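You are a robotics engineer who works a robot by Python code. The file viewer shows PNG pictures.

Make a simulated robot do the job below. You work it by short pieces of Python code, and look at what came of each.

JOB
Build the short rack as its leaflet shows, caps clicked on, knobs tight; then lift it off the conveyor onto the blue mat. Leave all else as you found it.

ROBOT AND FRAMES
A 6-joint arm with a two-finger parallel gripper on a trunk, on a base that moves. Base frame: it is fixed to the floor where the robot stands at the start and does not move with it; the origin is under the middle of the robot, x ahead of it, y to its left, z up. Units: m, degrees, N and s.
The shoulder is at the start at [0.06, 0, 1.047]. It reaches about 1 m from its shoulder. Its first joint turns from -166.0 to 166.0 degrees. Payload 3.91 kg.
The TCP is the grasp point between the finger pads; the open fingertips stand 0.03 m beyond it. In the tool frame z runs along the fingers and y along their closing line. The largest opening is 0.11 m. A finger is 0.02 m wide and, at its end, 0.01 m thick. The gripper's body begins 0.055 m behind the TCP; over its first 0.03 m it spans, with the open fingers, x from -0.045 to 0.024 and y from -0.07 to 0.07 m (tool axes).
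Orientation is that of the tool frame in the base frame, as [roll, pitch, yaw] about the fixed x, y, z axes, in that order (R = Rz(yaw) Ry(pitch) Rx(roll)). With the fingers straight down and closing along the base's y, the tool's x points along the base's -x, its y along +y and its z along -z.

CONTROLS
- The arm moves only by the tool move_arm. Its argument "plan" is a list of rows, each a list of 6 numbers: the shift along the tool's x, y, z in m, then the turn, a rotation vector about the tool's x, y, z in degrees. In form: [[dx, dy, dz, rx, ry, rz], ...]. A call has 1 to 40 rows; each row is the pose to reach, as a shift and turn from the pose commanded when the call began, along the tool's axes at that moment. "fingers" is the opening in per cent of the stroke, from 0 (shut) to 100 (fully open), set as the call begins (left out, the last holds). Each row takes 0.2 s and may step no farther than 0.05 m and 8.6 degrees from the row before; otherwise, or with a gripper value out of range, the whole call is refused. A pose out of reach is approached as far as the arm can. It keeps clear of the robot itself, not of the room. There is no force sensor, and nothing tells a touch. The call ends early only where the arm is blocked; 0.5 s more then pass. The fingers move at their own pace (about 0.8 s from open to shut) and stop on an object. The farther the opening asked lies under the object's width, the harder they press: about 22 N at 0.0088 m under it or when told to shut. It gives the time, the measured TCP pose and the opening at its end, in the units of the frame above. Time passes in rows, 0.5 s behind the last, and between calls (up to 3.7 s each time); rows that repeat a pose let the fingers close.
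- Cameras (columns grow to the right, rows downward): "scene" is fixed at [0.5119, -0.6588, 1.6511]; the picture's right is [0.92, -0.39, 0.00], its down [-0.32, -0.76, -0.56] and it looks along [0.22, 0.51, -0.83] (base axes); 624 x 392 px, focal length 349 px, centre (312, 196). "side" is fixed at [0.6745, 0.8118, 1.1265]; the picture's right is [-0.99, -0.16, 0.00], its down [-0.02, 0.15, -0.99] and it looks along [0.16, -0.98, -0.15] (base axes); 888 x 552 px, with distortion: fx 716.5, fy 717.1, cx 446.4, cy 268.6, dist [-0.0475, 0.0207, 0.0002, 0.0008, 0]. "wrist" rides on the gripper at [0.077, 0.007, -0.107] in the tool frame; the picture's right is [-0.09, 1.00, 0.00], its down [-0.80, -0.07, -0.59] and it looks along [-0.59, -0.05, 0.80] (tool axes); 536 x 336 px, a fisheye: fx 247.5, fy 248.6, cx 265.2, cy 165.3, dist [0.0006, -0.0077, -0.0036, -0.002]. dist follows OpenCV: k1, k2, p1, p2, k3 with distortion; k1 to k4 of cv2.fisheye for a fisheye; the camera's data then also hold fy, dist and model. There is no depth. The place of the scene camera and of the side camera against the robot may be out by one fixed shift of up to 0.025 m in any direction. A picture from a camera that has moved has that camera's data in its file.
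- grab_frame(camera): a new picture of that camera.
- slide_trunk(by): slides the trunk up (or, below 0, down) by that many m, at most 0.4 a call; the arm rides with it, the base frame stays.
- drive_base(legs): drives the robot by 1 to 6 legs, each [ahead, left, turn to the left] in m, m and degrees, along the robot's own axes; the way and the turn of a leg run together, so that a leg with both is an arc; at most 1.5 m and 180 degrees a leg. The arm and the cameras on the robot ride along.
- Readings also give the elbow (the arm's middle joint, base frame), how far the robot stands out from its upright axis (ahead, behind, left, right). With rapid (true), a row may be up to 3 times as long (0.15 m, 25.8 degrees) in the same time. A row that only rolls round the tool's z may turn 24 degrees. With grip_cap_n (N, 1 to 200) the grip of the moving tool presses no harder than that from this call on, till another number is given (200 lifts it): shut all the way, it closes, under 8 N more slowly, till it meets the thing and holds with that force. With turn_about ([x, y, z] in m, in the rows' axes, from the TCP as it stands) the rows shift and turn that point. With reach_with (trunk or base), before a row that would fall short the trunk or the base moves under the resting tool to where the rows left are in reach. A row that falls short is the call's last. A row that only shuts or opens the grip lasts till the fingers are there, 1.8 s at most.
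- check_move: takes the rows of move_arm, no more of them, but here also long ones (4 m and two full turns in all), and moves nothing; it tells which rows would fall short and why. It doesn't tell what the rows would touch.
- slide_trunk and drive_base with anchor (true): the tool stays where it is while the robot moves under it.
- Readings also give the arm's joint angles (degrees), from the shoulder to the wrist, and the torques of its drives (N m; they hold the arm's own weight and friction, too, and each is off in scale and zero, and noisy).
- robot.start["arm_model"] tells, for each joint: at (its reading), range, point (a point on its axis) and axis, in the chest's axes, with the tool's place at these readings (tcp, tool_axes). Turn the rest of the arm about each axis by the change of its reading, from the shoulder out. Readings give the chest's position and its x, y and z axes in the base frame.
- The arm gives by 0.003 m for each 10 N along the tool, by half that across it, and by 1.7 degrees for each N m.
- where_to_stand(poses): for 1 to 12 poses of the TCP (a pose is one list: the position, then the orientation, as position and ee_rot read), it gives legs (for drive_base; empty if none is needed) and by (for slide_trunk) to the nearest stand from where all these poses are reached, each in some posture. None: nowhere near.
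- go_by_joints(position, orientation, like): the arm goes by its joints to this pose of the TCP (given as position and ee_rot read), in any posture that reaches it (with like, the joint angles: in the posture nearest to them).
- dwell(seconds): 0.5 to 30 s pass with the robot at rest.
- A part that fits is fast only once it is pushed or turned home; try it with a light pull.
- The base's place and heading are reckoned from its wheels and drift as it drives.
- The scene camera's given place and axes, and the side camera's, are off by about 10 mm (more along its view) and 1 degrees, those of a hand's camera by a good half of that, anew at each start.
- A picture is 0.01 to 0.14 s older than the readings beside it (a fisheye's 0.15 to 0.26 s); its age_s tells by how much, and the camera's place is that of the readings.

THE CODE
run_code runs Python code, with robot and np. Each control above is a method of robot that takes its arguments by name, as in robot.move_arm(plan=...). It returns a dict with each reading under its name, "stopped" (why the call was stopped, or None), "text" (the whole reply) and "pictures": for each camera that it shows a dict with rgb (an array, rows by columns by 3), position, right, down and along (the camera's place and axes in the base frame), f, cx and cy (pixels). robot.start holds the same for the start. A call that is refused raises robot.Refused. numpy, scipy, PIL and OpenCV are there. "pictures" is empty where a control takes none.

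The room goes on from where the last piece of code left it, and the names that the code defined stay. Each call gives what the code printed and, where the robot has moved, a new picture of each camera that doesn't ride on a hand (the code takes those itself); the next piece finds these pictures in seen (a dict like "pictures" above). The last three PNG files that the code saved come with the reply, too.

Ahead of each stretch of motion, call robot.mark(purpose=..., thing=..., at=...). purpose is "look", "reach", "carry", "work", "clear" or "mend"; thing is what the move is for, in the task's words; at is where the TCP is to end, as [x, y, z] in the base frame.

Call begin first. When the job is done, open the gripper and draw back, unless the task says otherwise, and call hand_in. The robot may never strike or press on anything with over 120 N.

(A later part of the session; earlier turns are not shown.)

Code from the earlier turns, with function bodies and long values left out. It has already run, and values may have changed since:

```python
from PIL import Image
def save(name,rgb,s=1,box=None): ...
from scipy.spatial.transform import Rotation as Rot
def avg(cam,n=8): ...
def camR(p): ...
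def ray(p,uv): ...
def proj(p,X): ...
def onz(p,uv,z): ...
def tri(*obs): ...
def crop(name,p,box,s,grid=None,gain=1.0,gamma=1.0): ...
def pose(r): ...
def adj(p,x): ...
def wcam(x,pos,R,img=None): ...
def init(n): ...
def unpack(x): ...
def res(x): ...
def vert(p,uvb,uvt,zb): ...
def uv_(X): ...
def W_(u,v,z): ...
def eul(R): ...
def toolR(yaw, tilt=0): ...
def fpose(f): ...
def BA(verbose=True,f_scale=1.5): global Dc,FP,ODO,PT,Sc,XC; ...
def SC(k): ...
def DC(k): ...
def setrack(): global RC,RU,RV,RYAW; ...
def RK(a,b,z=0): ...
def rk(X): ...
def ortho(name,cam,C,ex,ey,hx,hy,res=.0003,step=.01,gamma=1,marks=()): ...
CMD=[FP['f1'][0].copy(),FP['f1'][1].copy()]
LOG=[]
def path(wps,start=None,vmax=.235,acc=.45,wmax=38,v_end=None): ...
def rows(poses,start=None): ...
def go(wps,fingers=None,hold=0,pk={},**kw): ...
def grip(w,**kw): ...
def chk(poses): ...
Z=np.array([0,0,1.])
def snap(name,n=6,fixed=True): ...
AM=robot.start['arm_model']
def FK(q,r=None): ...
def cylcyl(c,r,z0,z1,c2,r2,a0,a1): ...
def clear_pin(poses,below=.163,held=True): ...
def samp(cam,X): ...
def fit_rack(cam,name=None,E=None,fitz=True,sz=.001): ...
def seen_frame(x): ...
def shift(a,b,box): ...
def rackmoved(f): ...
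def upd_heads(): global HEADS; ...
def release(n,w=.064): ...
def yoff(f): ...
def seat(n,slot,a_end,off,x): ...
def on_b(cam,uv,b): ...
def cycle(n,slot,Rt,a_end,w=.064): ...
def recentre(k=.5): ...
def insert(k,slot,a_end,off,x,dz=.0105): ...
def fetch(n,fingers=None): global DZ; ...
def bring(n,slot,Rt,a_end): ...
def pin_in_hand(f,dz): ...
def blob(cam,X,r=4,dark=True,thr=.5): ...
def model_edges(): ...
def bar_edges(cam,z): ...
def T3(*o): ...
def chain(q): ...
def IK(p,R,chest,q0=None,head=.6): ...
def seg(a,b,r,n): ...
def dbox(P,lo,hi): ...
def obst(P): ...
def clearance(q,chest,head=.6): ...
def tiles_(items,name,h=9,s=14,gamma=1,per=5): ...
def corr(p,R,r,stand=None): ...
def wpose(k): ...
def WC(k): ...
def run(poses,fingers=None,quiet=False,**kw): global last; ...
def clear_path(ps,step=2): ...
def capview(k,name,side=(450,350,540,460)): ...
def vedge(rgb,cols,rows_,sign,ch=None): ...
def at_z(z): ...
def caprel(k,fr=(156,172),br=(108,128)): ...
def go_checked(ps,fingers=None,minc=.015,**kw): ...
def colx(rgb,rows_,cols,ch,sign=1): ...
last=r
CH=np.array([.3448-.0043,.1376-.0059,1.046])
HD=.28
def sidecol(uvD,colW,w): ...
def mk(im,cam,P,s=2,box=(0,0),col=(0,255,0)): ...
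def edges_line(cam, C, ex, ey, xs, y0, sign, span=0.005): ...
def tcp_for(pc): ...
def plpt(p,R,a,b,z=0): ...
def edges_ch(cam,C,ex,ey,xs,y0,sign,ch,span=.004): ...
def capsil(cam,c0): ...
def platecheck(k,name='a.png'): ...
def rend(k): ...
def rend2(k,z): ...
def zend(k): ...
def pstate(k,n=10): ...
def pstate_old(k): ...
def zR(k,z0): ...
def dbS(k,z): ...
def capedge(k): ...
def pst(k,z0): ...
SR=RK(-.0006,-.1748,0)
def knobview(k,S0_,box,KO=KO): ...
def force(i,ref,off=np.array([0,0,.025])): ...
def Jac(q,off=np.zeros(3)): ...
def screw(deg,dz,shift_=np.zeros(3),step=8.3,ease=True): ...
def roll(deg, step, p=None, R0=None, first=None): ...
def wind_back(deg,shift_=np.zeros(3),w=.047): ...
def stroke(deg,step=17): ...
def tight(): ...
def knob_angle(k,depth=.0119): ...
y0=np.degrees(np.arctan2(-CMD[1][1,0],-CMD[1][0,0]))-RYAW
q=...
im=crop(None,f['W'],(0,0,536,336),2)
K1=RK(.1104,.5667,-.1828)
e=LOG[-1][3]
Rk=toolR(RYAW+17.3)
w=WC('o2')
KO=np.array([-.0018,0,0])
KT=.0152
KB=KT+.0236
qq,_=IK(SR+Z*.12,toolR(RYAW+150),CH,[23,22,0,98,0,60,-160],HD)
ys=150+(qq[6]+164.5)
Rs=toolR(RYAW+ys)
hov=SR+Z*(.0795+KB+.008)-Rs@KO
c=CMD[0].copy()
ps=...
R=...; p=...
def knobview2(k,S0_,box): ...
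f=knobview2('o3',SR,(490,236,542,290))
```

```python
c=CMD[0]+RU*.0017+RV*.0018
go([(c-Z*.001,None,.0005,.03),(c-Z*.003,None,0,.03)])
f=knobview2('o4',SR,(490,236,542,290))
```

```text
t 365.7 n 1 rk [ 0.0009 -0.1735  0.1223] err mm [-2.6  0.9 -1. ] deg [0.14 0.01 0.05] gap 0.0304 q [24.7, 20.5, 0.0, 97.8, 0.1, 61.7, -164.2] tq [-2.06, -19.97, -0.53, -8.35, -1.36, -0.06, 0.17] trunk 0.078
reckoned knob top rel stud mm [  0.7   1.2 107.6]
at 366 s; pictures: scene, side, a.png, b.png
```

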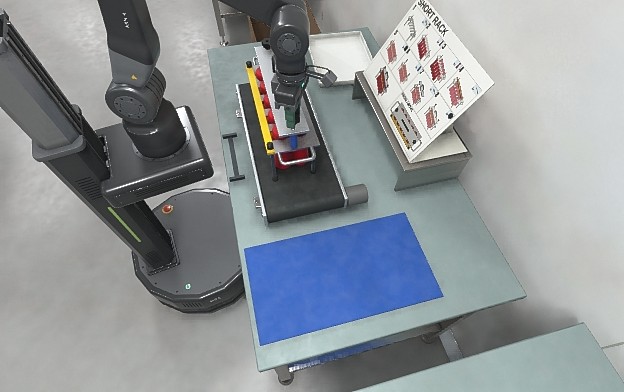

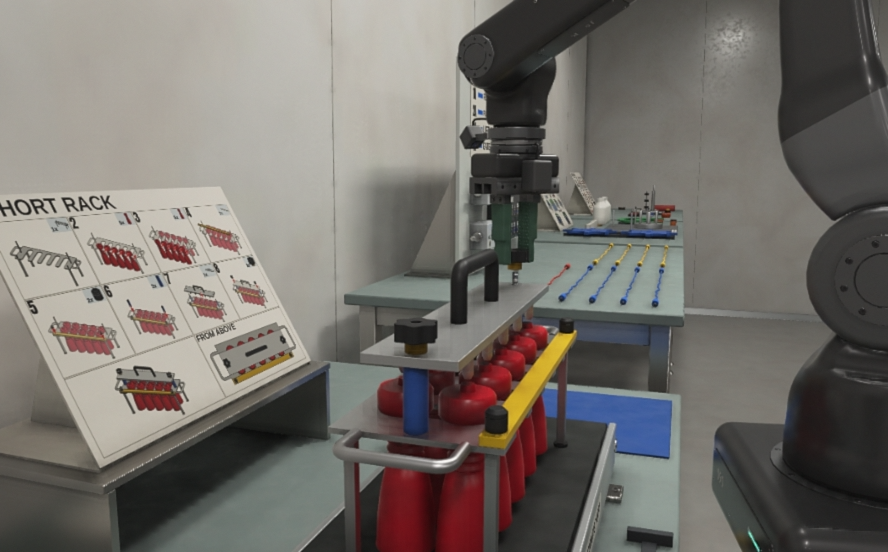

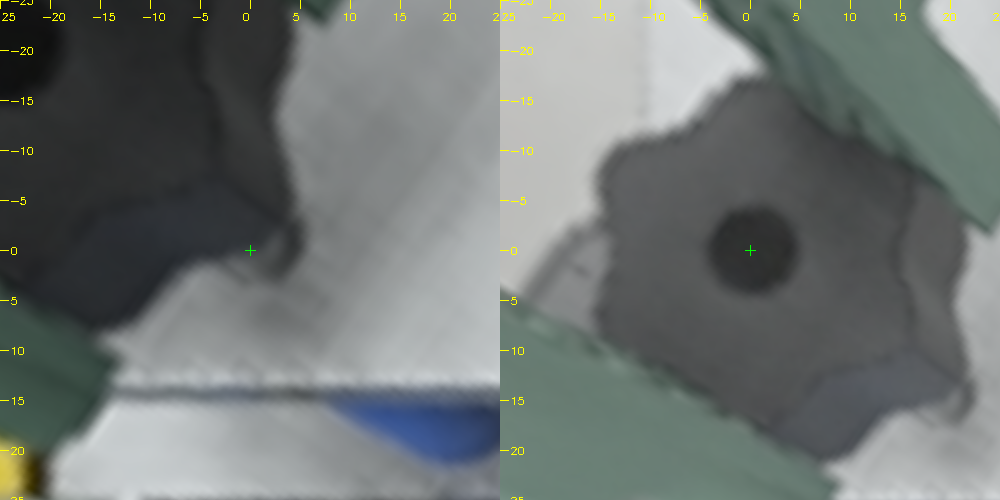

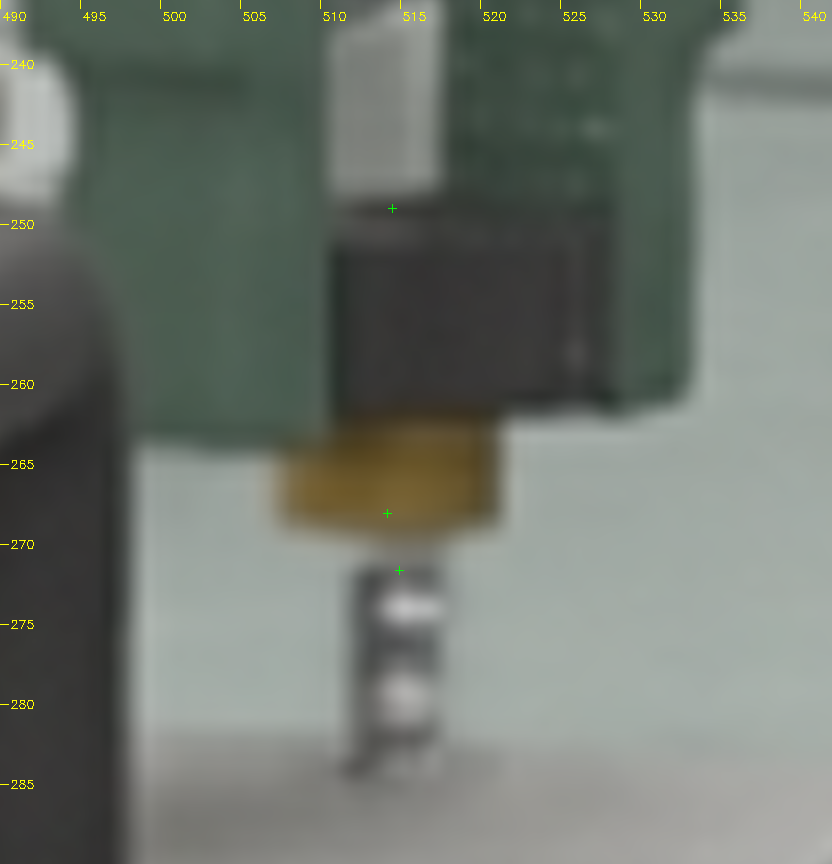

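```python
REF=[len(LOG)-1,len(LOG)-2]
c=CMD[0]-RU*.0004-RV*.0002; R_=CMD[1]
run([(c-Z*z*1e-3,R_) for z in(.4,1.8,3.8,6.3,9,11.5,13.5,14.7)])
f=knobview2('o5',SR,(490,244,542,298)); rackmoved(f); print(force(-1,REF))
```

```text
t 367.5 n 8 rk [ 0.001  -0.1761  0.1084] err mm [-2.5 -1.6 -0.2] deg [0.21 0.09 0.05] gap 0.0304 q [24.9, 21.8, 0.0, 98.8, 0.1, 59.5, -164.5] tq [-1.88, -19.1, -0.33, -8.86, -1.48, -0.42, 0.18] trunk 0.078
reckoned knob top rel stud mm [ 0.2 -1.1 93.2]
rack shift px: legL [ 0.86 -7.6   0.93] footR [ 0.22 -0.03  0.98] scene handleR [0.07 0.07 0.98] scene foot [-0.25 -0.05  0.83]
('robot pushes (a,b,z) N', array([ 1.8, -1.5, -2.6]), 'Mz', np.float64(-0.05), 'res', array([-0.4 ,  0.35,  0.14, -0.06, -0.11,  0.01,  0.01]))
at 368 s; pictures: scene, side, a.png, b.png
```

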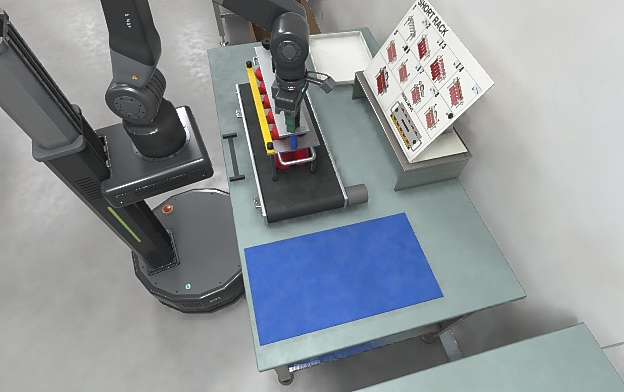

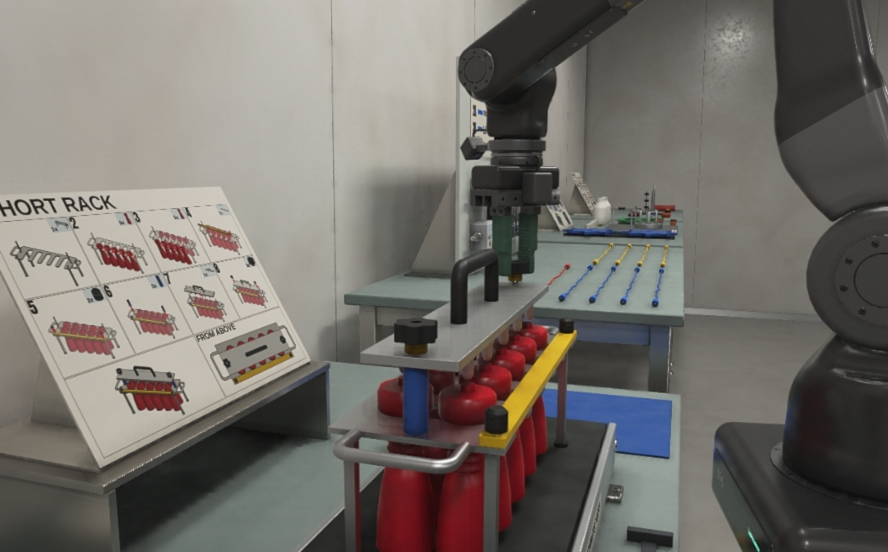

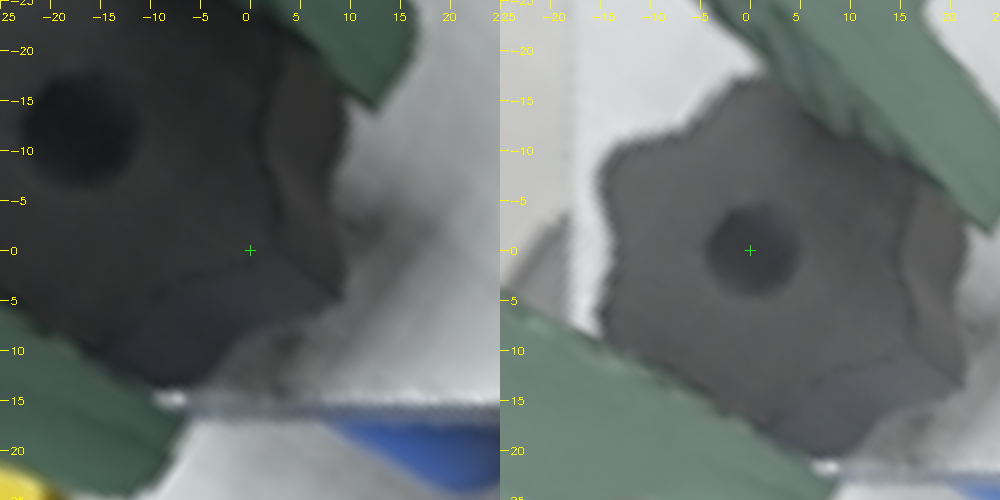

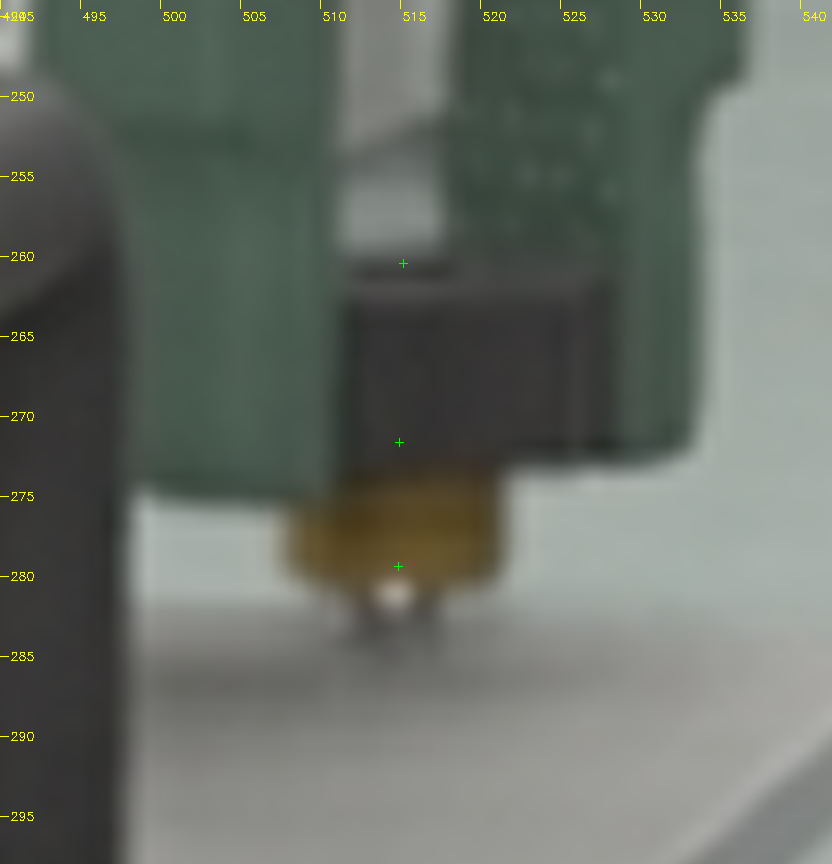

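```python
robot.mark(purpose='work',thing='star knob 2',at=(CMD[0]-Z*.005).tolist())
KO=np.array([-.0021,0,0])
run(screw(328,.0017,-RU*.0003+RV*.0003,step=8.5))
f=snap('o6'); rackmoved(f); print(force(-1,REF))
Image.fromarray(np.hstack([crop(None,DC(k),(495,252,535,292),14,5,gamma=.7) for k in('o5','o6')])).save('b.png'); crop('a.png',f['W'],(190,70,340,220),5,gamma=.7);
```

```text
t 375.8 n 40 rk [ 0.0007 -0.1755  0.1073] err mm [-2.9 -2.4  0.4] deg [ 0.13  0.18 -0.05] gap 0.0305 q [24.7, 21.9, 0.0, 98.8, -0.1, 59.4, 163.9] tq [-2.26, -18.46, -0.36, -7.3, -0.51, -0.06, 0.18] trunk 0.078
rack shift px: legL [ 0.88 -5.7   0.94] footR [ 0.27 -0.06  0.98] scene handleR [0.04 0.06 0.98] scene foot [-0.18 -0.06  0.83]
('robot pushes (a,b,z) N', array([ 0.9,  1.7, -5.3]), 'Mz', np.float64(-0.06), 'res', array([ 0.25, -0.15,  0.11, -0.01,  0.07, -0.  , -0.01]))
at 376 s; pictures: scene, side, b.png, a.png
```

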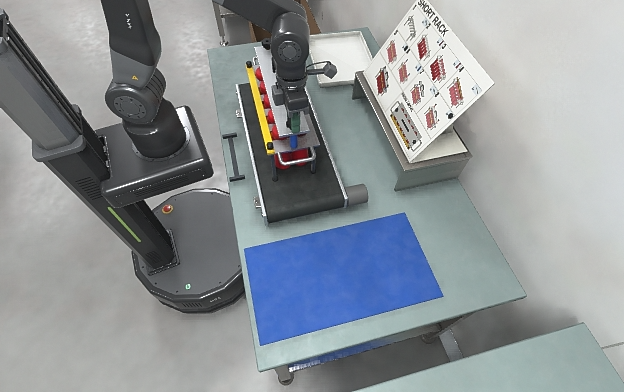

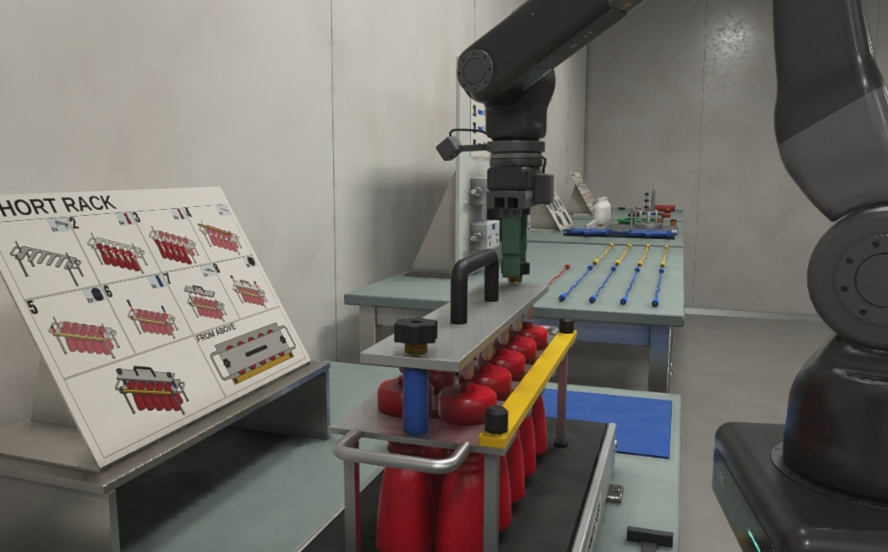

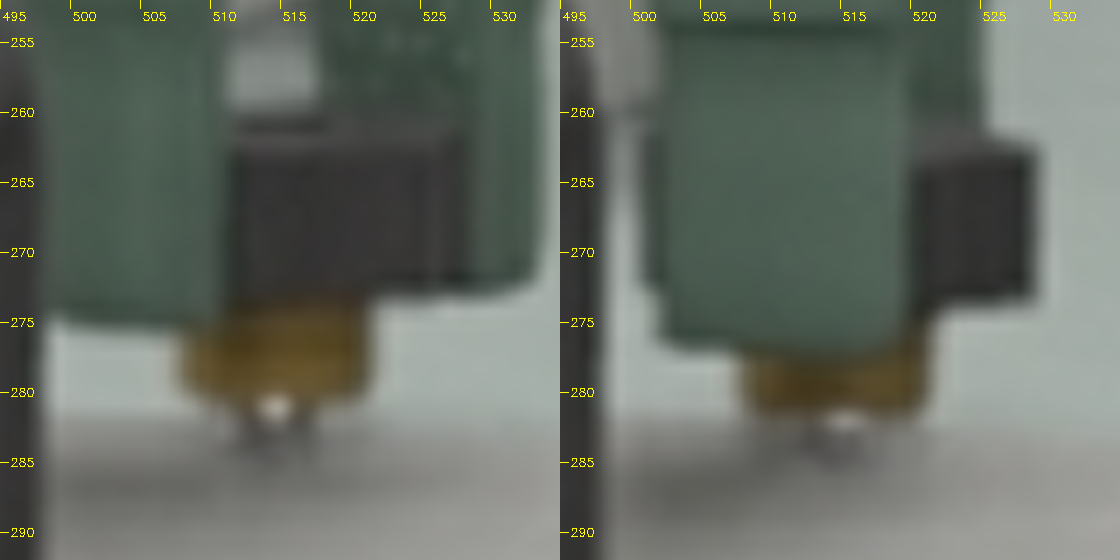

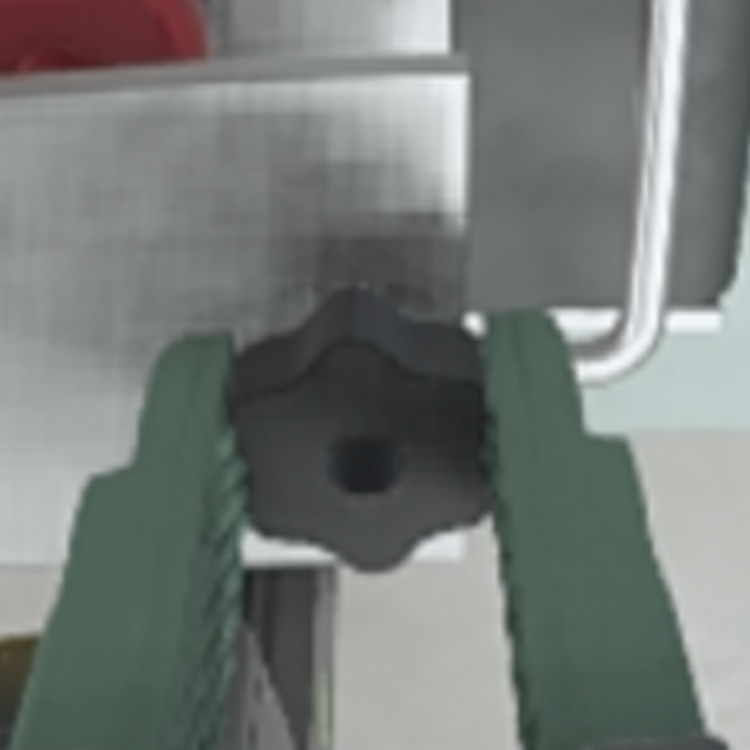

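```python
wind_back(300,CMD[1]@KO-RV*.0003-RU*.0002-Z*.002); KO=np.zeros(3)
f=snap('o7',n=2); p,R=wpose('o7'); ortho('c.png',WC('o7'),p+R[:,2]*.0119,-R[:,0],R[:,1],.035,.035,res=.00014,gamma=.6,marks=[(0,0)],step=.005)
stroke(300); print(force(-1,[-2]))
f=snap('o8'); rackmoved(f)
Image.fromarray(np.hstack([crop(None,DC(k),(495,252,535,292),14,5,gamma=.7) for k in('o6','o8')])).save('b.png')
```

```text
t 379.7 n 16 rk [-0.0012 -0.1755  0.1038] err mm [-2.5 -2.  -1.1] deg [0.32 0.02 0.25] gap 0.0477 q [24.9, 21.8, 0.0, 99.3, 0.5, 59.0, -136.9] tq [-2.13, -20.09, -0.64, -8.28, -1.34, 0.1, 0.18] trunk 0.078
t 384.6 n 20 rk [-0.0021 -0.1753  0.1024] err mm [-3.3 -1.7 -2.5] deg [ 0.01  0.1  -0.25] gap 0.0302 q [24.8, 21.9, 0.0, 99.5, -0.1, 58.7, 164.0] tq [-2.4, -20.87, -0.6, -10.57, -0.67, -0.73, 0.17] trunk 0.078
('robot pushes (a,b,z) N', array([4.2, 1.8, 1.1]), 'Mz', np.float64(-0.01), 'res', array([ 1.06, -0.18,  0.04, -0.31,  0.3 ,  0.  , -0.02]))
rack shift px: legL [ 0.88 -5.65  0.94] footR [ 0.28 -0.05  0.98] scene handleR [0.05 0.08 0.98] scene foot [-0.21 -0.09  0.83]
at 385 s; pictures: scene, side, c.png, b.png
```

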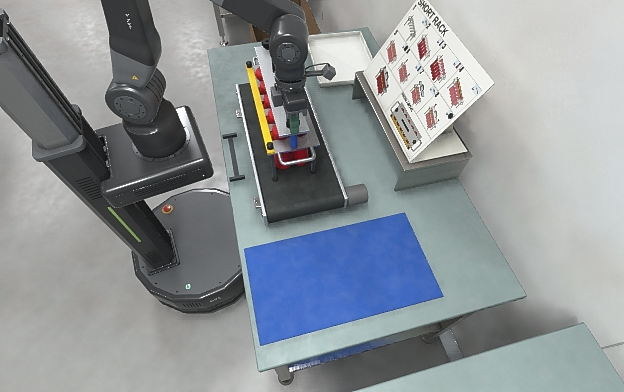

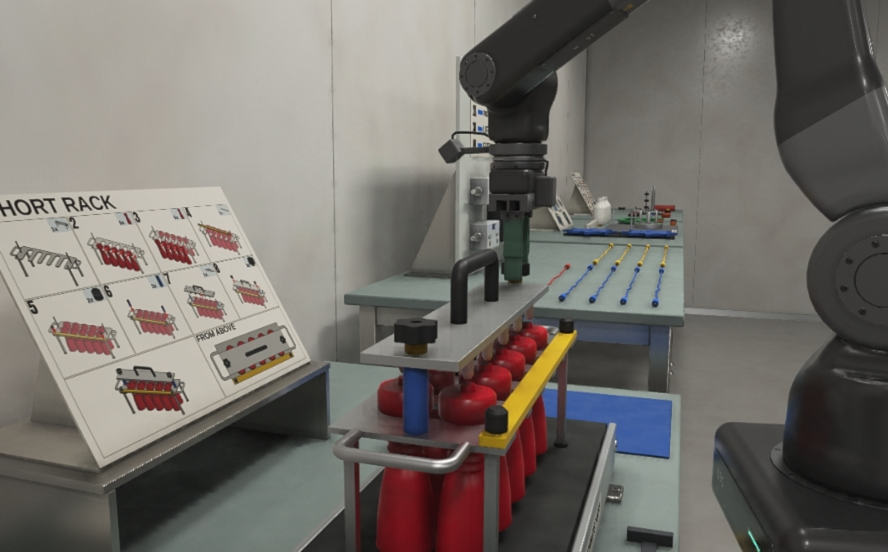

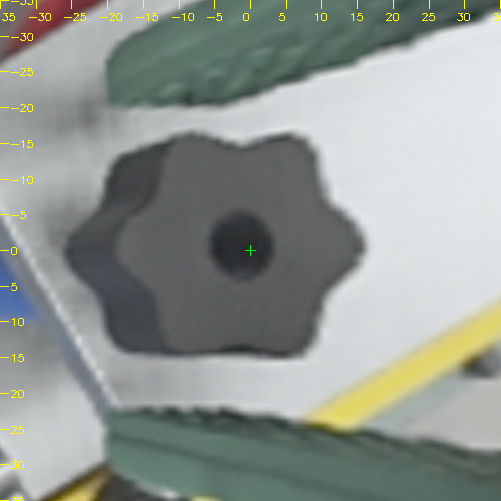

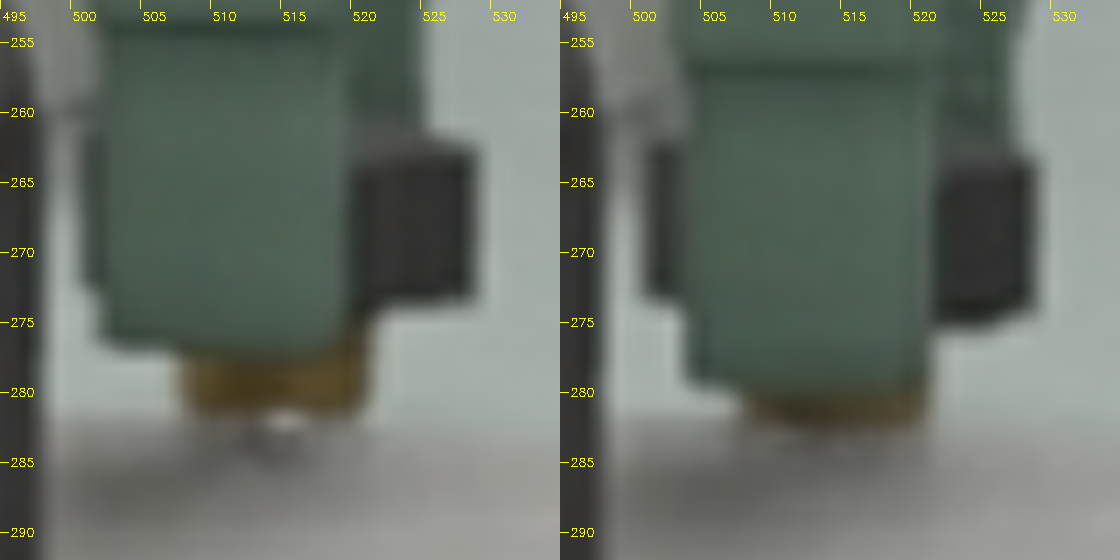

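```python
for i,sh in enumerate([-Z*.0008-RV*.0005,-Z*.001]):
    wind_back(300,sh)
    stroke(300); print(force(-1,[-2]))
    if tight(): break
f=snap('o9'); rackmoved(f)
Image.fromarray(np.hstack([crop(None,DC(k),(495,252,535,292),14,5,gamma=.7) for k in('o8','o9')])).save('b.png')
Image.fromarray(np.hstack([knob_angle(k) for k in('o8','o9')])).save('a.png')
```

```text
t 388.6 n 16 rk [-0.0002 -0.1766  0.1033] err mm [-1.6 -2.8 -0.8] deg [ 0.26 -0.11  0.15] gap 0.0475 q [25.0, 22.0, 0.0, 99.4, 0.2, 58.7, -136.6] tq [-1.6, -21.23, -0.46, -7.41, -1.11, 0.09, 0.19] trunk 0.078
t 393.4 n 20 rk [-0.0004 -0.1759  0.1026] err mm [-1.7 -2.1 -1.5] deg [ 0.1  -0.01 -0.45] gap 0.0306 q [24.8, 22.0, 0.0, 99.5, 0.1, 58.5, 164.1] tq [-1.37, -20.91, -0.34, -6.78, -1.4, 0.72, 0.15] trunk 0.078
('robot pushes (a,b,z) N', array([-2.8, -0.3,  1.1]), 'Mz', np.float64(0.05), 'res', array([-0.31,  0.63,  0.12, -0.27, -0.09,  0.03,  0.01]))
t 397.5 n 16 rk [-0.0012 -0.1747  0.102 ] err mm [-2.3 -0.8 -1.1] deg [ 0.28 -0.43 -0.15] gap 0.0466 q [25.0, 21.9, 0.0, 99.6, 0.5, 58.2, -136.6] tq [-2.21, -20.31, -0.47, -7.92, -1.12, 0.0, 0.18] trunk 0.078
t 402.3 n 20 rk [ 0.0004 -0.1758  0.0998] err mm [-0.9 -2.1 -3.3] deg [ 0.1  -0.01  0.15] gap 0.0305 q [24.8, 22.2, 0.0, 99.7, 0.0, 58.2, 163.7] tq [-2.4, -24.87, -0.64, -10.62, -1.18, 0.24, 0.15] trunk 0.078
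('robot pushes (a,b,z) N', array([-0.5,  2.1, 11.1]), 'Mz', np.float64(0.02), 'res', array([ 0.53, -0.21, -0.17, -0.08,  0.15, -0.01, -0.01]))
rack shift px: legL [ 0.86 -5.56  0.94] footR [ 0.28 -0.03  0.98] scene handleR [0.05 0.06 0.98] scene foot [-0.2  -0.06  0.83]
at 402 s; pictures: scene, side, b.png, a.png
```

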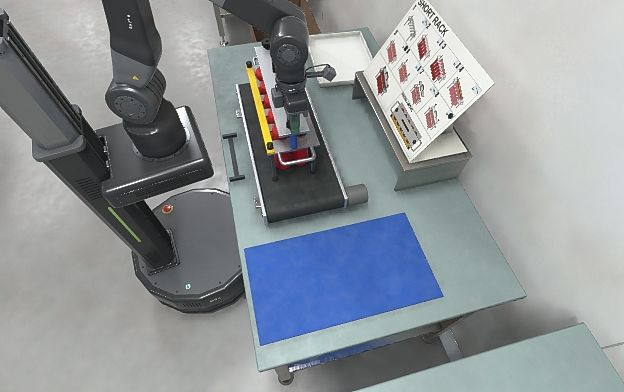

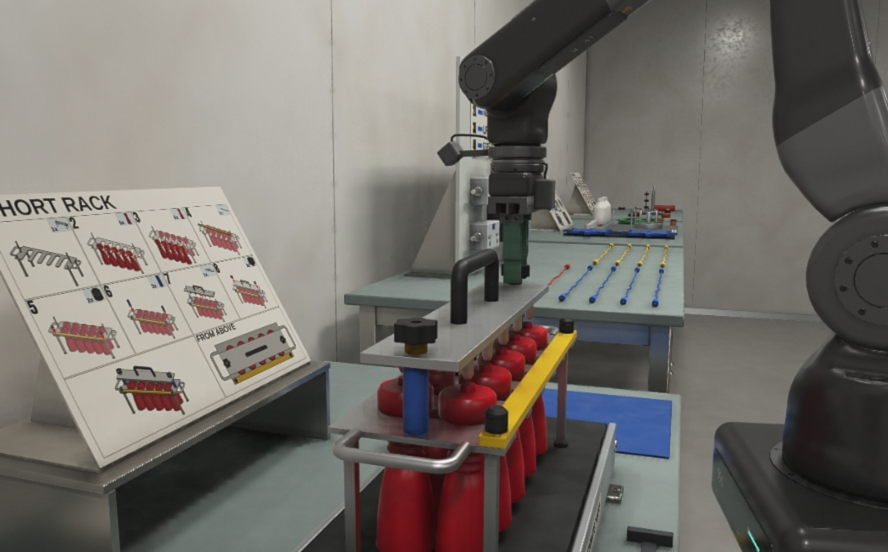

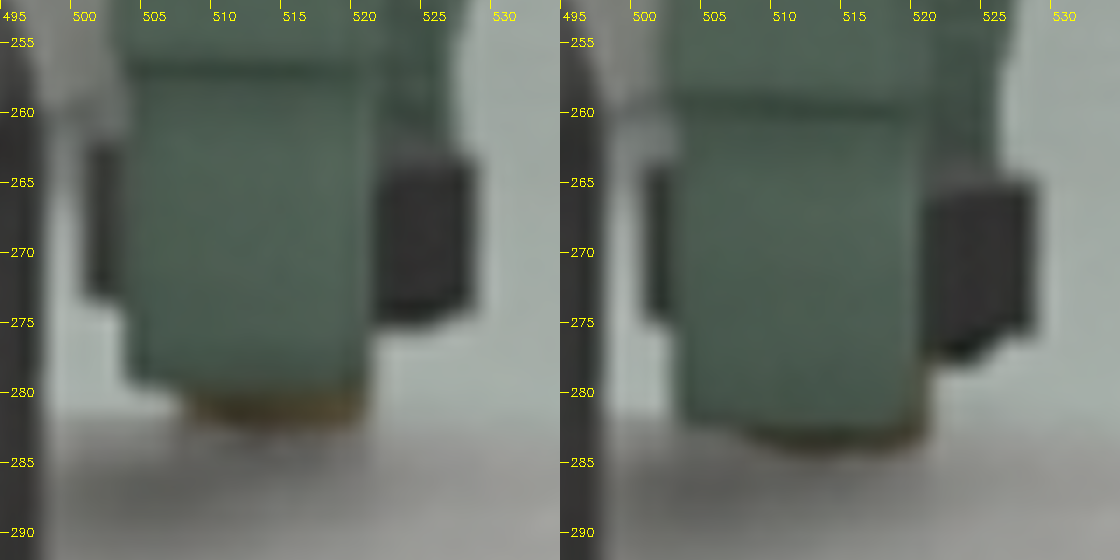

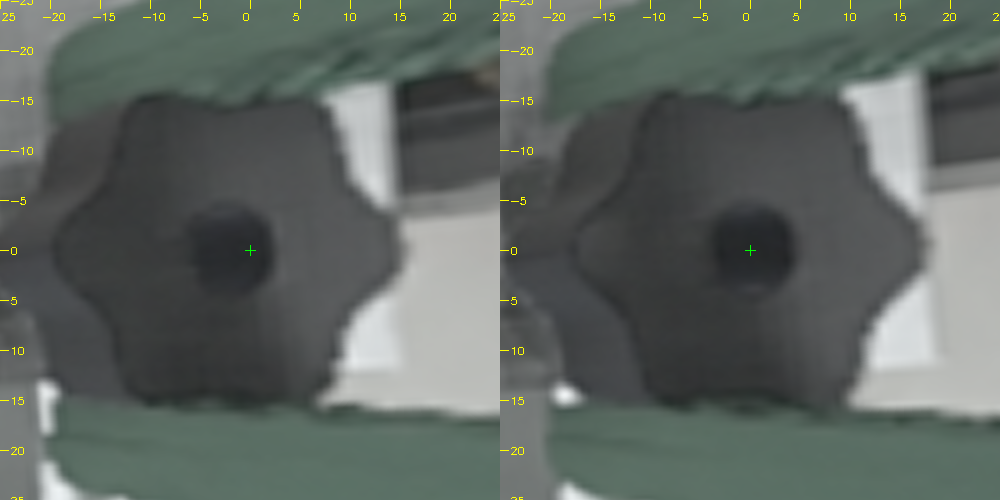

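```python
wind_back(300,-Z*.002); i0=len(LOG)-1
stroke(225); tot=225; print(force(-1,[i0]))
while tot<295 and LOG[-1][7]<.0314:
    d=25 if LOG[-1][6][6]<.35 else 13
    d=min(d,300-tot); run(roll(d,8)); tot+=d
print('turned',tot)
f=snap('o10'); rackmoved(f); print(force(-1,[i0]))
Image.fromarray(np.hstack([crop(None,DC(k),(495,252,535,292),14,5,gamma=.7) for k in('o9','o10')])).save('b.png')
Image.fromarray(np.hstack([knob_angle(k) for k in('o9','o10')])).save('a.png')
```

```text
t 406.3 n 16 rk [-0.0008 -0.1746  0.0981] err mm [-1.8 -0.7 -3. ] deg [ 0.   -0.    0.25] gap 0.0465 q [24.9, 22.3, 0.0, 99.8, 0.1, 58.0, -136.6] tq [-1.62, -20.39, -0.52, -7.6, -1.31, -0.08, 0.13] trunk 0.078
t 410.8 n 16 rk [ 0.0013 -0.177   0.0981] err mm [-0.2 -3.4 -3. ] deg [-0.14  0.17 -0.05] gap 0.0305 q [24.7, 22.3, 0.0, 99.8, -0.3, 57.9, 88.8] tq [-3.04, -25.3, -0.63, -11.12, -0.55, 0.43, 0.29] trunk 0.078
('robot pushes (a,b,z) N', array([-0.4,  6.4, 14. ]), 'Mz', np.float64(-0.17), 'res', array([ 0.67,  0.51, -0.11, -0.6 ,  0.19,  0.03, -0.01]))
t 412.1 n 5 rk [ 0.0008 -0.1768  0.0981] err mm [-0.6 -3.2 -3. ] deg [0.01 0.14 1.35] gap 0.0304 q [24.8, 22.3, 0.0, 99.8, -0.1, 57.9, 112.5] tq [-2.92, -25.04, -0.29, -9.13, 0.03, 0.49, 0.81] trunk 0.078
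t 413.0 n 3 rk [-0.0024 -0.1769  0.0994] err mm [-3.8 -2.7 -1.7] deg [-0.05  0.09  1.35] gap 0.0323 q [24.9, 22.3, 0.0, 99.9, -0.1, 57.9, 125.4] tq [-2.76, -23.8, -0.68, -10.18, 0.75, -0.16, 0.92] trunk 0.078
turned 263
rack shift px: legL [ 0.85 -5.5   0.94] footR [ 0.28 -0.02  0.98] scene handleR [0.03 0.05 0.98] scene foot [-0.24  0.    0.83]
('robot pushes (a,b,z) N', array([2.6, 8.1, 7.6]), 'Mz', np.float64(-0.82), 'res', array([ 1.41, -0.4 , -0.16, -0.32,  0.4 , -0.01, -0.03]))
at 413 s; pictures: scene, side, b.png, a.png
```

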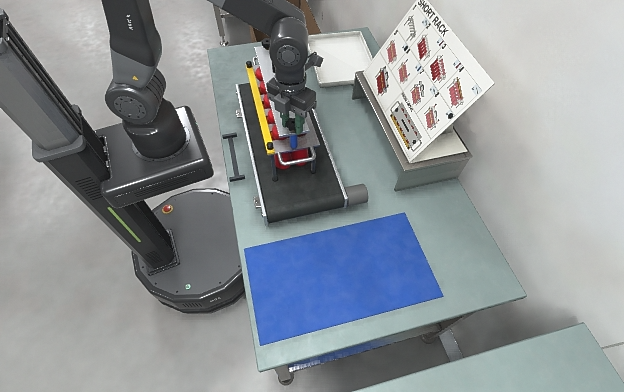

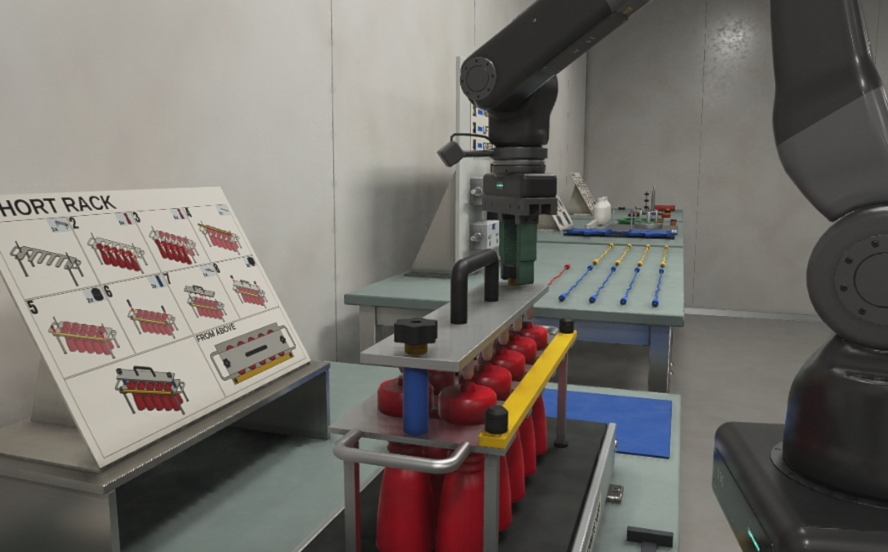

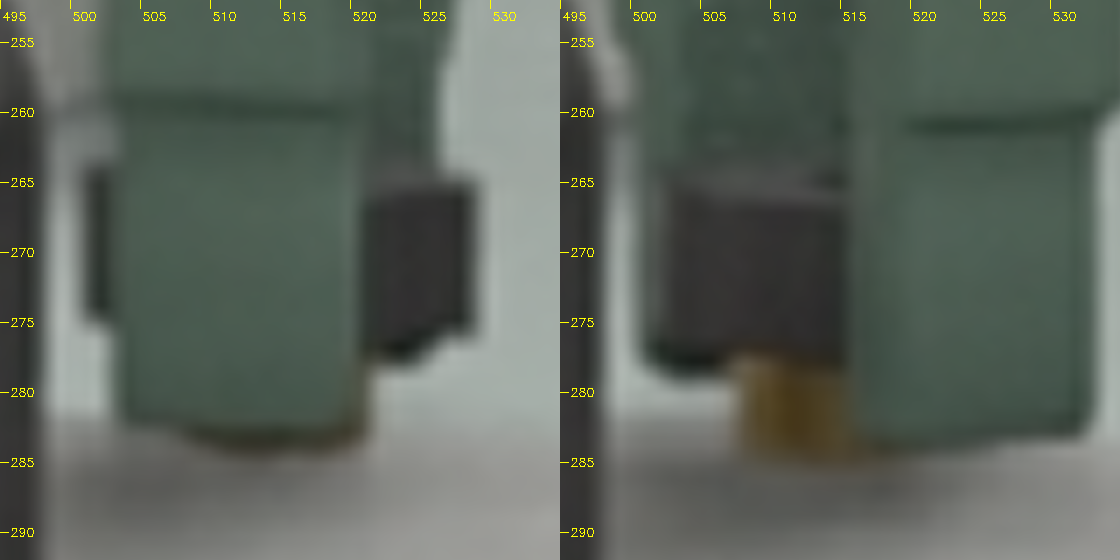

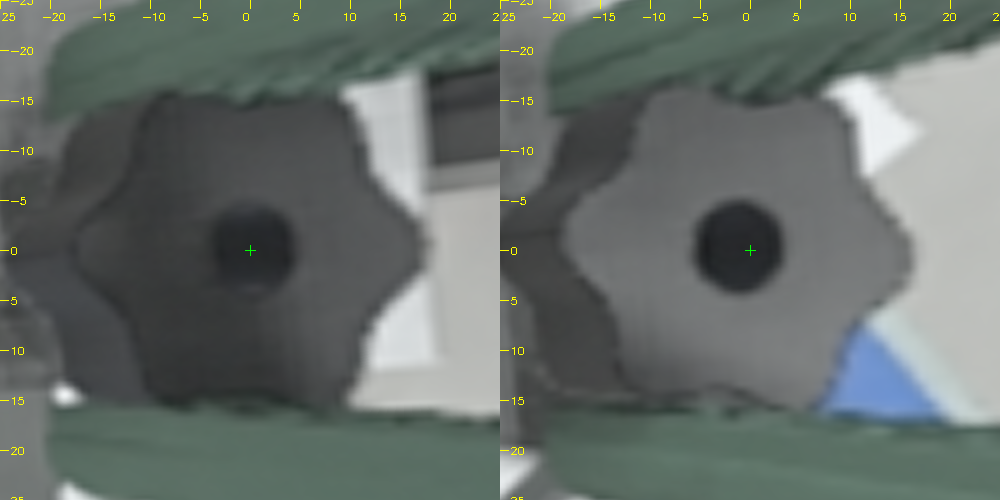

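```python
for i,l in enumerate(LOG):
    if 255<l[0]<281: print(i,l[0],rk(l[1]).round(3),l[6],l[7])
# gravity model of the arm from free poses, then the load of each carried part
def feats(q):
    T=np.eye(4); fr=[]
    for a0,pt,ax,a in zip(AM['at'],AM['point'],AM['axis'],q):
        ax=np.array(ax,float)
        if ax.any():
            u=ax/np.linalg.norm(ax); pw=T[:3,:3]@pt+T[:3,3]; uw=T[:3,:3]@u
            R=Rot.from_rotvec(u*np.radians(a-a0)).as_matrix(); M=np.eye(4); M[:3,:3]=R; M[:3,3]=np.array(pt)-R@pt; T=T@M
            fr.append((pw,uw,T.copy()))
    return fr
def reg(q,j):
    fr=feats(q); pw,uw,_=fr[j]; out=[]
    for k in range(j,len(fr)):
        T=fr[k][2]; g=np.array([0,0,1.])
        out.append(uw@np.cross(T[:3,3]-pw,g)); out+=[uw@np.cross(T[:3,i],g) for i in range(3)]
    return np.array(out+[1.])
print(len(LOG))
for i,l in enumerate(LOG):
    if l[0]<200: print(i,l[0],rk(l[1]).round(3),l[6][1],l[6][3],l[7])
```

```text
93 258.4 [ 0.035 -0.422 -0.071] [-1.97, -37.0, -0.62, -6.36, -1.17, -0.04, 0.2] 0.0422
94 259.7 [ 0.037 -0.421 -0.12 ] [-2.49, -37.32, -0.48, -5.37, -0.99, -0.03, 0.17] 0.0422
95 260.6 [ 0.037 -0.421 -0.12 ] [-1.26, -38.45, -0.39, -7.1, -1.51, -0.37, 0.16] 0.0153
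96 267.2 [-0.    -0.     0.145] [-1.66, -20.18, -0.59, -11.78, -1.78, 0.0, 0.13] 0.0153
97 267.9 [0.002 0.    0.139] [-2.23, -20.96, -0.52, -11.86, -2.0, 0.04, 0.16] 0.0153
98 269.4 [0.002 0.    0.13 ] [-1.67, -20.71, -0.6, -11.33, -1.75, 0.03, 0.14] 0.0153
99 270.5 [0.002 0.    0.112] [-1.87, -13.36, -0.53, -5.51, -0.38, -0.01, 0.11] 0.0153
100 271.8 [0.002 0.002 0.113] [-1.92, -12.95, -0.48, -4.89, -0.38, -0.02, 0.08] 0.0153
101 272.9 [0.002 0.    0.123] [-1.31, -20.83, -0.51, -11.26, -2.3, -0.01, 0.12] 0.0153
102 274.2 [0.002 0.002 0.114] [-3.1, -9.38, -0.36, -2.6, 0.66, 0.1, 0.13] 0.0153
103 275.5 [0.001 0.003 0.123] [-2.03, -20.33, -0.5, -10.79, -1.32, 0.22, 0.31] 0.0153
104 276.0 [0.001 0.001 0.123] [-1.47, -20.59, -0.54, -11.36, -1.69, 0.1, 0.13] 0.0153
105 277.3 [0.001 0.001 0.118] [-1.72, -20.46, -0.56, -10.0, -1.6, 0.02, 0.13] 0.0153
106 278.5 [0.001 0.003 0.117] [-2.45, -21.2, -0.52, -11.26, -1.75, -0.11, 0.21] 0.0153
107 279.1 [0.001 0.002 0.113] [-2.01, -19.84, -0.38, -10.28, -1.42, -0.09, 0.09] 0.0153
108 279.8 [0.001 0.002 0.113] [-2.1, -17.74, -0.42, -7.66, -1.19, -0.02, 0.14] 0.0455
154
0 6.7 [0.249 0.297 0.049] -36.43 -8.84 0.0639
1 8.2 [ 0.25   0.301 -0.042] -37.97 -7.77 0.0639
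2 9.5 [ 0.25   0.301 -0.042] -38.57 -7.79 0.0469
3 15.2 [-0.119 -0.122  0.056] -28.49 -8.24 0.0469
4 17.8 [ 0.027 -0.125  0.042] -35.53 -8.24 0.0469
5 18.6 [ 0.027 -0.125  0.042] -34.88 -8.59 0.0633
6 23.9 [ 0.245  0.373 -0.042] -38.21 -7.38 0.0633
7 25.7 [ 0.245  0.373 -0.042] -35.64 -7.34 0.0475
8 31.5 [-0.118 -0.061  0.047] -26.17 -7.37 0.0475
9 33.6 [ 0.028 -0.06   0.039] -32.36 -7.68 0.0475
10 34.4 [ 0.027 -0.059  0.04 ] -31.59 -8.29 0.0645
11 39.9 [ 0.259  0.459 -0.042] -39.92 -7.96 0.0645
12 41.2 [ 0.259  0.459 -0.042] -39.54 -8.5 0.0476
13 47.5 [-0.118  0.001  0.047] -22.19 -6.6 0.0476
14 49.8 [0.026 0.003 0.036] -29.77 -7.31 0.0476
15 50.6 [0.026 0.003 0.036] -29.34 -7.54 0.0636
16 56.1 [ 0.265  0.535 -0.042] -41.25 -9.13 0.0636
17 57.4 [ 0.265  0.535 -0.042] -40.91 -9.11 0.0479
18 63.8 [-0.118  0.064  0.045] -18.8 -5.49 0.0479
19 66.1 [0.026 0.068 0.036] -26.5 -6.32 0.0479
20 67.6 [0.027 0.067 0.036] -26.15 -7.15 0.0638
21 71.7 [ 0.333  0.301 -0.04 ] -43.44 -8.73 0.0638
22 72.9 [ 0.333  0.301 -0.04 ] -43.16 -9.2 0.0469
23 78.2 [-0.118  0.126  0.049] -16.4 -5.91 0.0469
24 80.5 [0.025 0.128 0.041] -24.54 -6.42 0.0469
25 81.3 [0.028 0.128 0.041] -26.2 -7.76 0.0469
26 82.0 [0.028 0.128 0.041] -24.53 -6.39 0.0639
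27 86.2 [ 0.332  0.38  -0.04 ] -43.31 -9.41 0.0639
28 87.5 [ 0.332  0.38  -0.04 ] -43.04 -9.37 0.0477
29 93.7 [-0.118 -0.123  0.048] -28.93 -7.98 0.0477
30 96.0 [-0.025 -0.125  0.039] -33.5 -7.97 0.0477
31 96.8 [-0.026 -0.125  0.039] -33.0 -8.26 0.0636
32 102.5 [ 0.339  0.454 -0.04 ] -43.36 -9.82 0.0636
33 103.7 [ 0.339  0.454 -0.04 ] -41.63 -8.6 0.0475
34 109.9 [-0.118 -0.061  0.049] -26.21 -6.86 0.0475
35 111.6 [-0.027 -0.061  0.037] -27.52 -7.25 0.0475
36 112.7 [-0.027 -0.061  0.038] -30.16 -7.15 0.0638
37 118.6 [ 0.343  0.53  -0.04 ] -44.72 -10.23 0.0638
38 119.8 [ 0.343  0.53  -0.04 ] -45.37 -10.33 0.0476
39 126.5 [-0.118  0.001  0.049] -22.71 -6.96 0.0476
40 128.2 [-0.029  0.004  0.04 ] -26.52 -5.97 0.0476
41 129.2 [-0.029  0.004  0.04 ] -25.61 -6.97 0.0637
42 134.5 [ 0.41   0.372 -0.04 ] -47.5 -10.85 0.0637
43 135.6 [ 0.41   0.372 -0.04 ] -48.45 -10.18 0.0477
44 141.1 [-0.118  0.064  0.046] -19.53 -6.0 0.0477
45 143.6 [-0.027  0.065  0.038] -22.91 -6.45 0.0477
46 144.3 [-0.027  0.065  0.038] -24.13 -6.31 0.0636
47 149.6 [ 0.413  0.448 -0.04 ] -47.67 -10.12 0.0636
48 151.0 [ 0.413  0.448 -0.04 ] -47.24 -10.73 0.0477
49 157.1 [-0.118  0.126  0.046] -14.46 -6.08 0.0477
50 158.7 [-0.032  0.132  0.038] -19.27 -5.27 0.0477
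51 159.6 [-0.032  0.132  0.038] -20.28 -6.18 0.0577
52 162.8 [-0.177 -0.033 -0.057] -26.56 -3.12 0.0577
53 164.5 [-0.177 -0.033 -0.162] -30.97 -0.51 0.038
54 165.3 [-0.177 -0.033 -0.162] -29.16 -0.22 0.0189
55 168.2 [-0.065 -0.032  0.06 ] -26.82 -7.28 0.0189
56 169.5 [-0.065 -0.032  0.031] -23.03 -6.24 0.0189
57 170.3 [-0.065 -0.032  0.031] -23.94 -4.35 0.0267
58 174.8 [ 0.13  -0.15   0.125] -39.94 -9.68 0.0261
59 189.1 [ 0.225 -0.192 -0.173] -38.54 -5.83 0.0343
60 189.9 [ 0.225 -0.192 -0.173] -39.54 -5.25 0.0173
61 195.0 [-0.066  0.175  0.076] -27.78 -7.64 0.0173
62 196.7 [-0.068  0.176  0.042] -26.45 -5.09 0.0173
63 197.5 [-0.068  0.176  0.036] -17.13 -0.15 0.0173
64 198.2 [-0.068  0.176  0.032] -15.25 -1.07 0.0174
65 199.7 [-0.068  0.176  0.045] -33.24 -7.53 0.0177
at 413 s; pictures: none, as the robot has not moved
```

```python
for i,l in enumerate(LOG):
    if 65<i<93 or i>108: print(i,l[0],rk(l[1]).round(3),l[6][1],l[6][3],l[7])
```

```text
66 200.6 [-0.068  0.176  0.048] -27.49 -7.54 0.0173
67 201.6 [-0.068  0.176  0.062] -27.36 -8.24 0.0173
68 202.9 [-0.067  0.176  0.043] -24.88 -5.71 0.0173
69 203.3 [-0.067  0.176  0.041] -22.38 -3.99 0.0173
70 203.6 [-0.067  0.176  0.039] -18.12 -3.5 0.0173
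71 204.0 [-0.067  0.176  0.036] -15.39 -1.76 0.0173
72 204.8 [-0.067  0.176  0.047] -32.91 -8.0 0.0173
73 205.8 [-0.067  0.176  0.047] -27.73 -7.56 0.0343
74 211.2 [ 0.225 -0.252 -0.172] -39.97 -5.51 0.0343
75 212.0 [ 0.225 -0.252 -0.172] -39.11 -5.52 0.0172
76 216.1 [-0.063 -0.175  0.077] -13.96 -6.06 0.0172
77 218.0 [-0.064 -0.175  0.036] -8.06 1.59 0.0177
78 218.8 [-0.064 -0.175  0.044] -17.74 -4.25 0.0171
79 219.6 [-0.064 -0.175  0.044] -14.91 -5.87 0.0362
80 223.8 [ 0.421 -0.368 -0.072] -47.29 -9.84 0.0362
81 225.5 [ 0.427 -0.364 -0.146] -47.9 -9.49 0.0362
82 226.5 [ 0.427 -0.364 -0.146] -47.18 -9.38 0.0176
83 231.0 [-0.01  -0.181  0.154] -10.13 -9.19 0.0176
84 233.7 [-0.01  -0.182  0.061] -13.75 -8.63 0.0176
85 237.1 [ 0.   -0.16  0.16] -16.18 -8.75 0.0357
86 243.4 [ 0.143  0.377 -0.143] -41.45 -6.44 0.0357
87 244.2 [ 0.143  0.377 -0.143] -41.12 -7.08 0.0185
88 247.8 [0.001 0.175 0.164] -20.32 -9.59 0.0185
89 248.9 [0.005 0.175 0.151] -20.67 -8.95 0.0185
90 251.4 [0.005 0.176 0.067] -21.71 -7.51 0.0182
91 251.8 [0.005 0.176 0.064] -23.03 -7.01 0.0182
92 252.8 [0.005 0.176 0.064] -22.47 -6.89 0.0364
109 286.0 [ 0.154  0.434 -0.131] -42.78 -8.32 0.0516
110 287.3 [ 0.154  0.435 -0.172] -43.36 -8.08 0.0516
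111 288.4 [ 0.154  0.435 -0.172] -43.03 -7.92 0.0305
112 292.1 [0.002 0.175 0.124] -21.5 -8.61 0.0305
113 292.8 [0.004 0.178 0.119] -21.27 -8.2 0.0305
114 294.1 [0.003 0.178 0.112] -20.45 -8.11 0.0305
115 295.8 [0.003 0.178 0.107] -21.6 -10.31 0.0305
116 299.3 [0.001 0.175 0.104] -19.3 -6.29 0.0305
117 305.1 [0.002 0.178 0.104] -20.07 -9.13 0.0305
118 309.1 [0.001 0.176 0.103] -21.36 -7.82 0.0476
119 314.1 [0.001 0.176 0.103] -21.33 -7.46 0.0305
120 318.2 [0.002 0.176 0.102] -20.76 -8.13 0.0469
121 323.3 [0.002 0.176 0.102] -21.94 -9.75 0.0304
122 327.4 [0.001 0.176 0.101] -21.77 -7.88 0.0466
123 330.8 [0.001 0.176 0.101] -22.34 -9.76 0.0307
124 332.1 [0.001 0.176 0.101] -23.65 -8.67 0.0307
125 333.5 [0.001 0.176 0.101] -23.17 -9.81 0.0307
126 334.8 [0.001 0.176 0.101] -22.75 -7.36 0.0307
127 339.1 [0.001 0.176 0.1  ] -21.67 -7.77 0.0466
128 341.1 [0.001 0.176 0.1  ] -22.16 -7.36 0.0308
129 342.4 [0.001 0.176 0.1  ] -22.0 -8.56 0.0308
130 343.7 [0.001 0.176 0.1  ] -23.02 -10.46 0.0308
131 345.0 [0.001 0.176 0.1  ] -23.18 -11.61 0.0308
132 346.4 [0.001 0.176 0.1  ] -21.8 -10.0 0.0308
133 347.7 [0.001 0.176 0.1  ] -21.64 -9.38 0.0308
134 348.7 [0.001 0.176 0.1  ] -22.17 -7.17 0.0309
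135 349.8 [0.001 0.176 0.1  ] -22.57 -7.65 0.0341
136 350.6 [0.001 0.176 0.1  ] -20.59 -8.2 0.0501
137 355.9 [ 0.111  0.567 -0.131] -46.48 -9.3 0.0501
138 357.2 [ 0.111  0.567 -0.17 ] -47.36 -9.05 0.0501
139 358.1 [ 0.111  0.567 -0.17 ] -46.08 -9.05 0.0304
140 364.4 [ 0.002 -0.176  0.126] -20.85 -8.84 0.0304
141 365.7 [ 0.004 -0.174  0.123] -19.97 -8.35 0.0304
142 367.5 [ 0.003 -0.174  0.109] -19.1 -8.86 0.0304
143 375.8 [ 0.003 -0.173  0.107] -18.46 -7.3 0.0305
144 379.7 [ 0.001 -0.173  0.105] -20.09 -8.28 0.0477
145 384.6 [ 0.001 -0.173  0.105] -20.87 -10.57 0.0302
146 388.6 [ 0.001 -0.174  0.104] -21.23 -7.41 0.0475
147 393.4 [ 0.001 -0.174  0.104] -20.91 -6.78 0.0306
148 397.5 [ 0.001 -0.174  0.103] -20.31 -7.92 0.0466
149 402.3 [ 0.001 -0.174  0.103] -24.87 -10.62 0.0305
150 406.3 [ 0.001 -0.174  0.101] -20.39 -7.6 0.0465
151 410.8 [ 0.001 -0.174  0.101] -25.3 -11.12 0.0305
152 412.1 [ 0.001 -0.174  0.101] -25.04 -9.13 0.0304
153 413.0 [ 0.001 -0.174  0.101] -23.8 -10.18 0.0323
at 413 s; pictures: none, as the robot has not moved
```

```python
free=[0,1,5,6,10,11,15,16,20,21,26,27,31,32,36,37,41,42,46,47,51,52,53,58,59,61,66,67,73,74,76,79,80,81,83,85,86,88,89,92,93,94,108,109,110,112,113,118,120,122,127,136,137,138,140,141,144,146,148,150]
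groups={'pins':[3,8,13,18,23,29,34,39,44,49],'bar':[55],'plate':[96,97,98,101,103,104,106],'pull R':[149,151,152],'press t9':[102]}
GM={}
for j,jj in((1,1),(2,3)):
    A=np.array([reg(LOG[i][5],j) for i in free]); y=np.array([LOG[i][6][jj] for i in free])
    x=np.linalg.solve(A.T@A+1e-3*np.eye(A.shape[1]),A.T@y); GM[j]=x; print('joint',jj+1,'rms',np.std(y-A@x).round(2))
    for g,idx in groups.items():
        F=[(LOG[i][6][jj]-reg(LOG[i][5],j)@x)/Jac(LOG[i][5])[2,jj] for i in idx]; print('  ',g,np.round(F,1),'mean',np.mean(F).round(1))
def weight(i=-1):
    J=Jac(LOG[i][5]); return [round((LOG[i][6][jj]-reg(LOG[i][5],j)@GM[j])/J[2,jj],1) for j,jj in((1,1),(2,3))]
```

```text
joint 2 rms 0.48
   pins [-0.4  1.7  0.1 -1.   1.7 -0.2  1.8  1.4  2.1 -1.9] mean 0.5
   bar [2.4] mean 2.4
   plate [10.  11.3  9.9  9.5  8.6  9.2 10.1] mean 9.8
   pull R [10.6 12.  11.3] mean 11.3
   press t9 [-22.4] mean -22.4
joint 4 rms 0.29
   pins [ 1.9  1.7  0.6 -2.1  0.6  1.7 -0.5  2.3  0.6  1.8] mean 0.9
   bar [-0.9] mean -0.9
   plate [11.1 11.9 10.8 11.4  9.7 11.7 12.1] mean 11.2
   pull R [ 9.1 11.   3.7] mean 7.9
   press t9 [-18.3] mean -18.3
at 413 s; pictures: none, as the robot has not moved
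```

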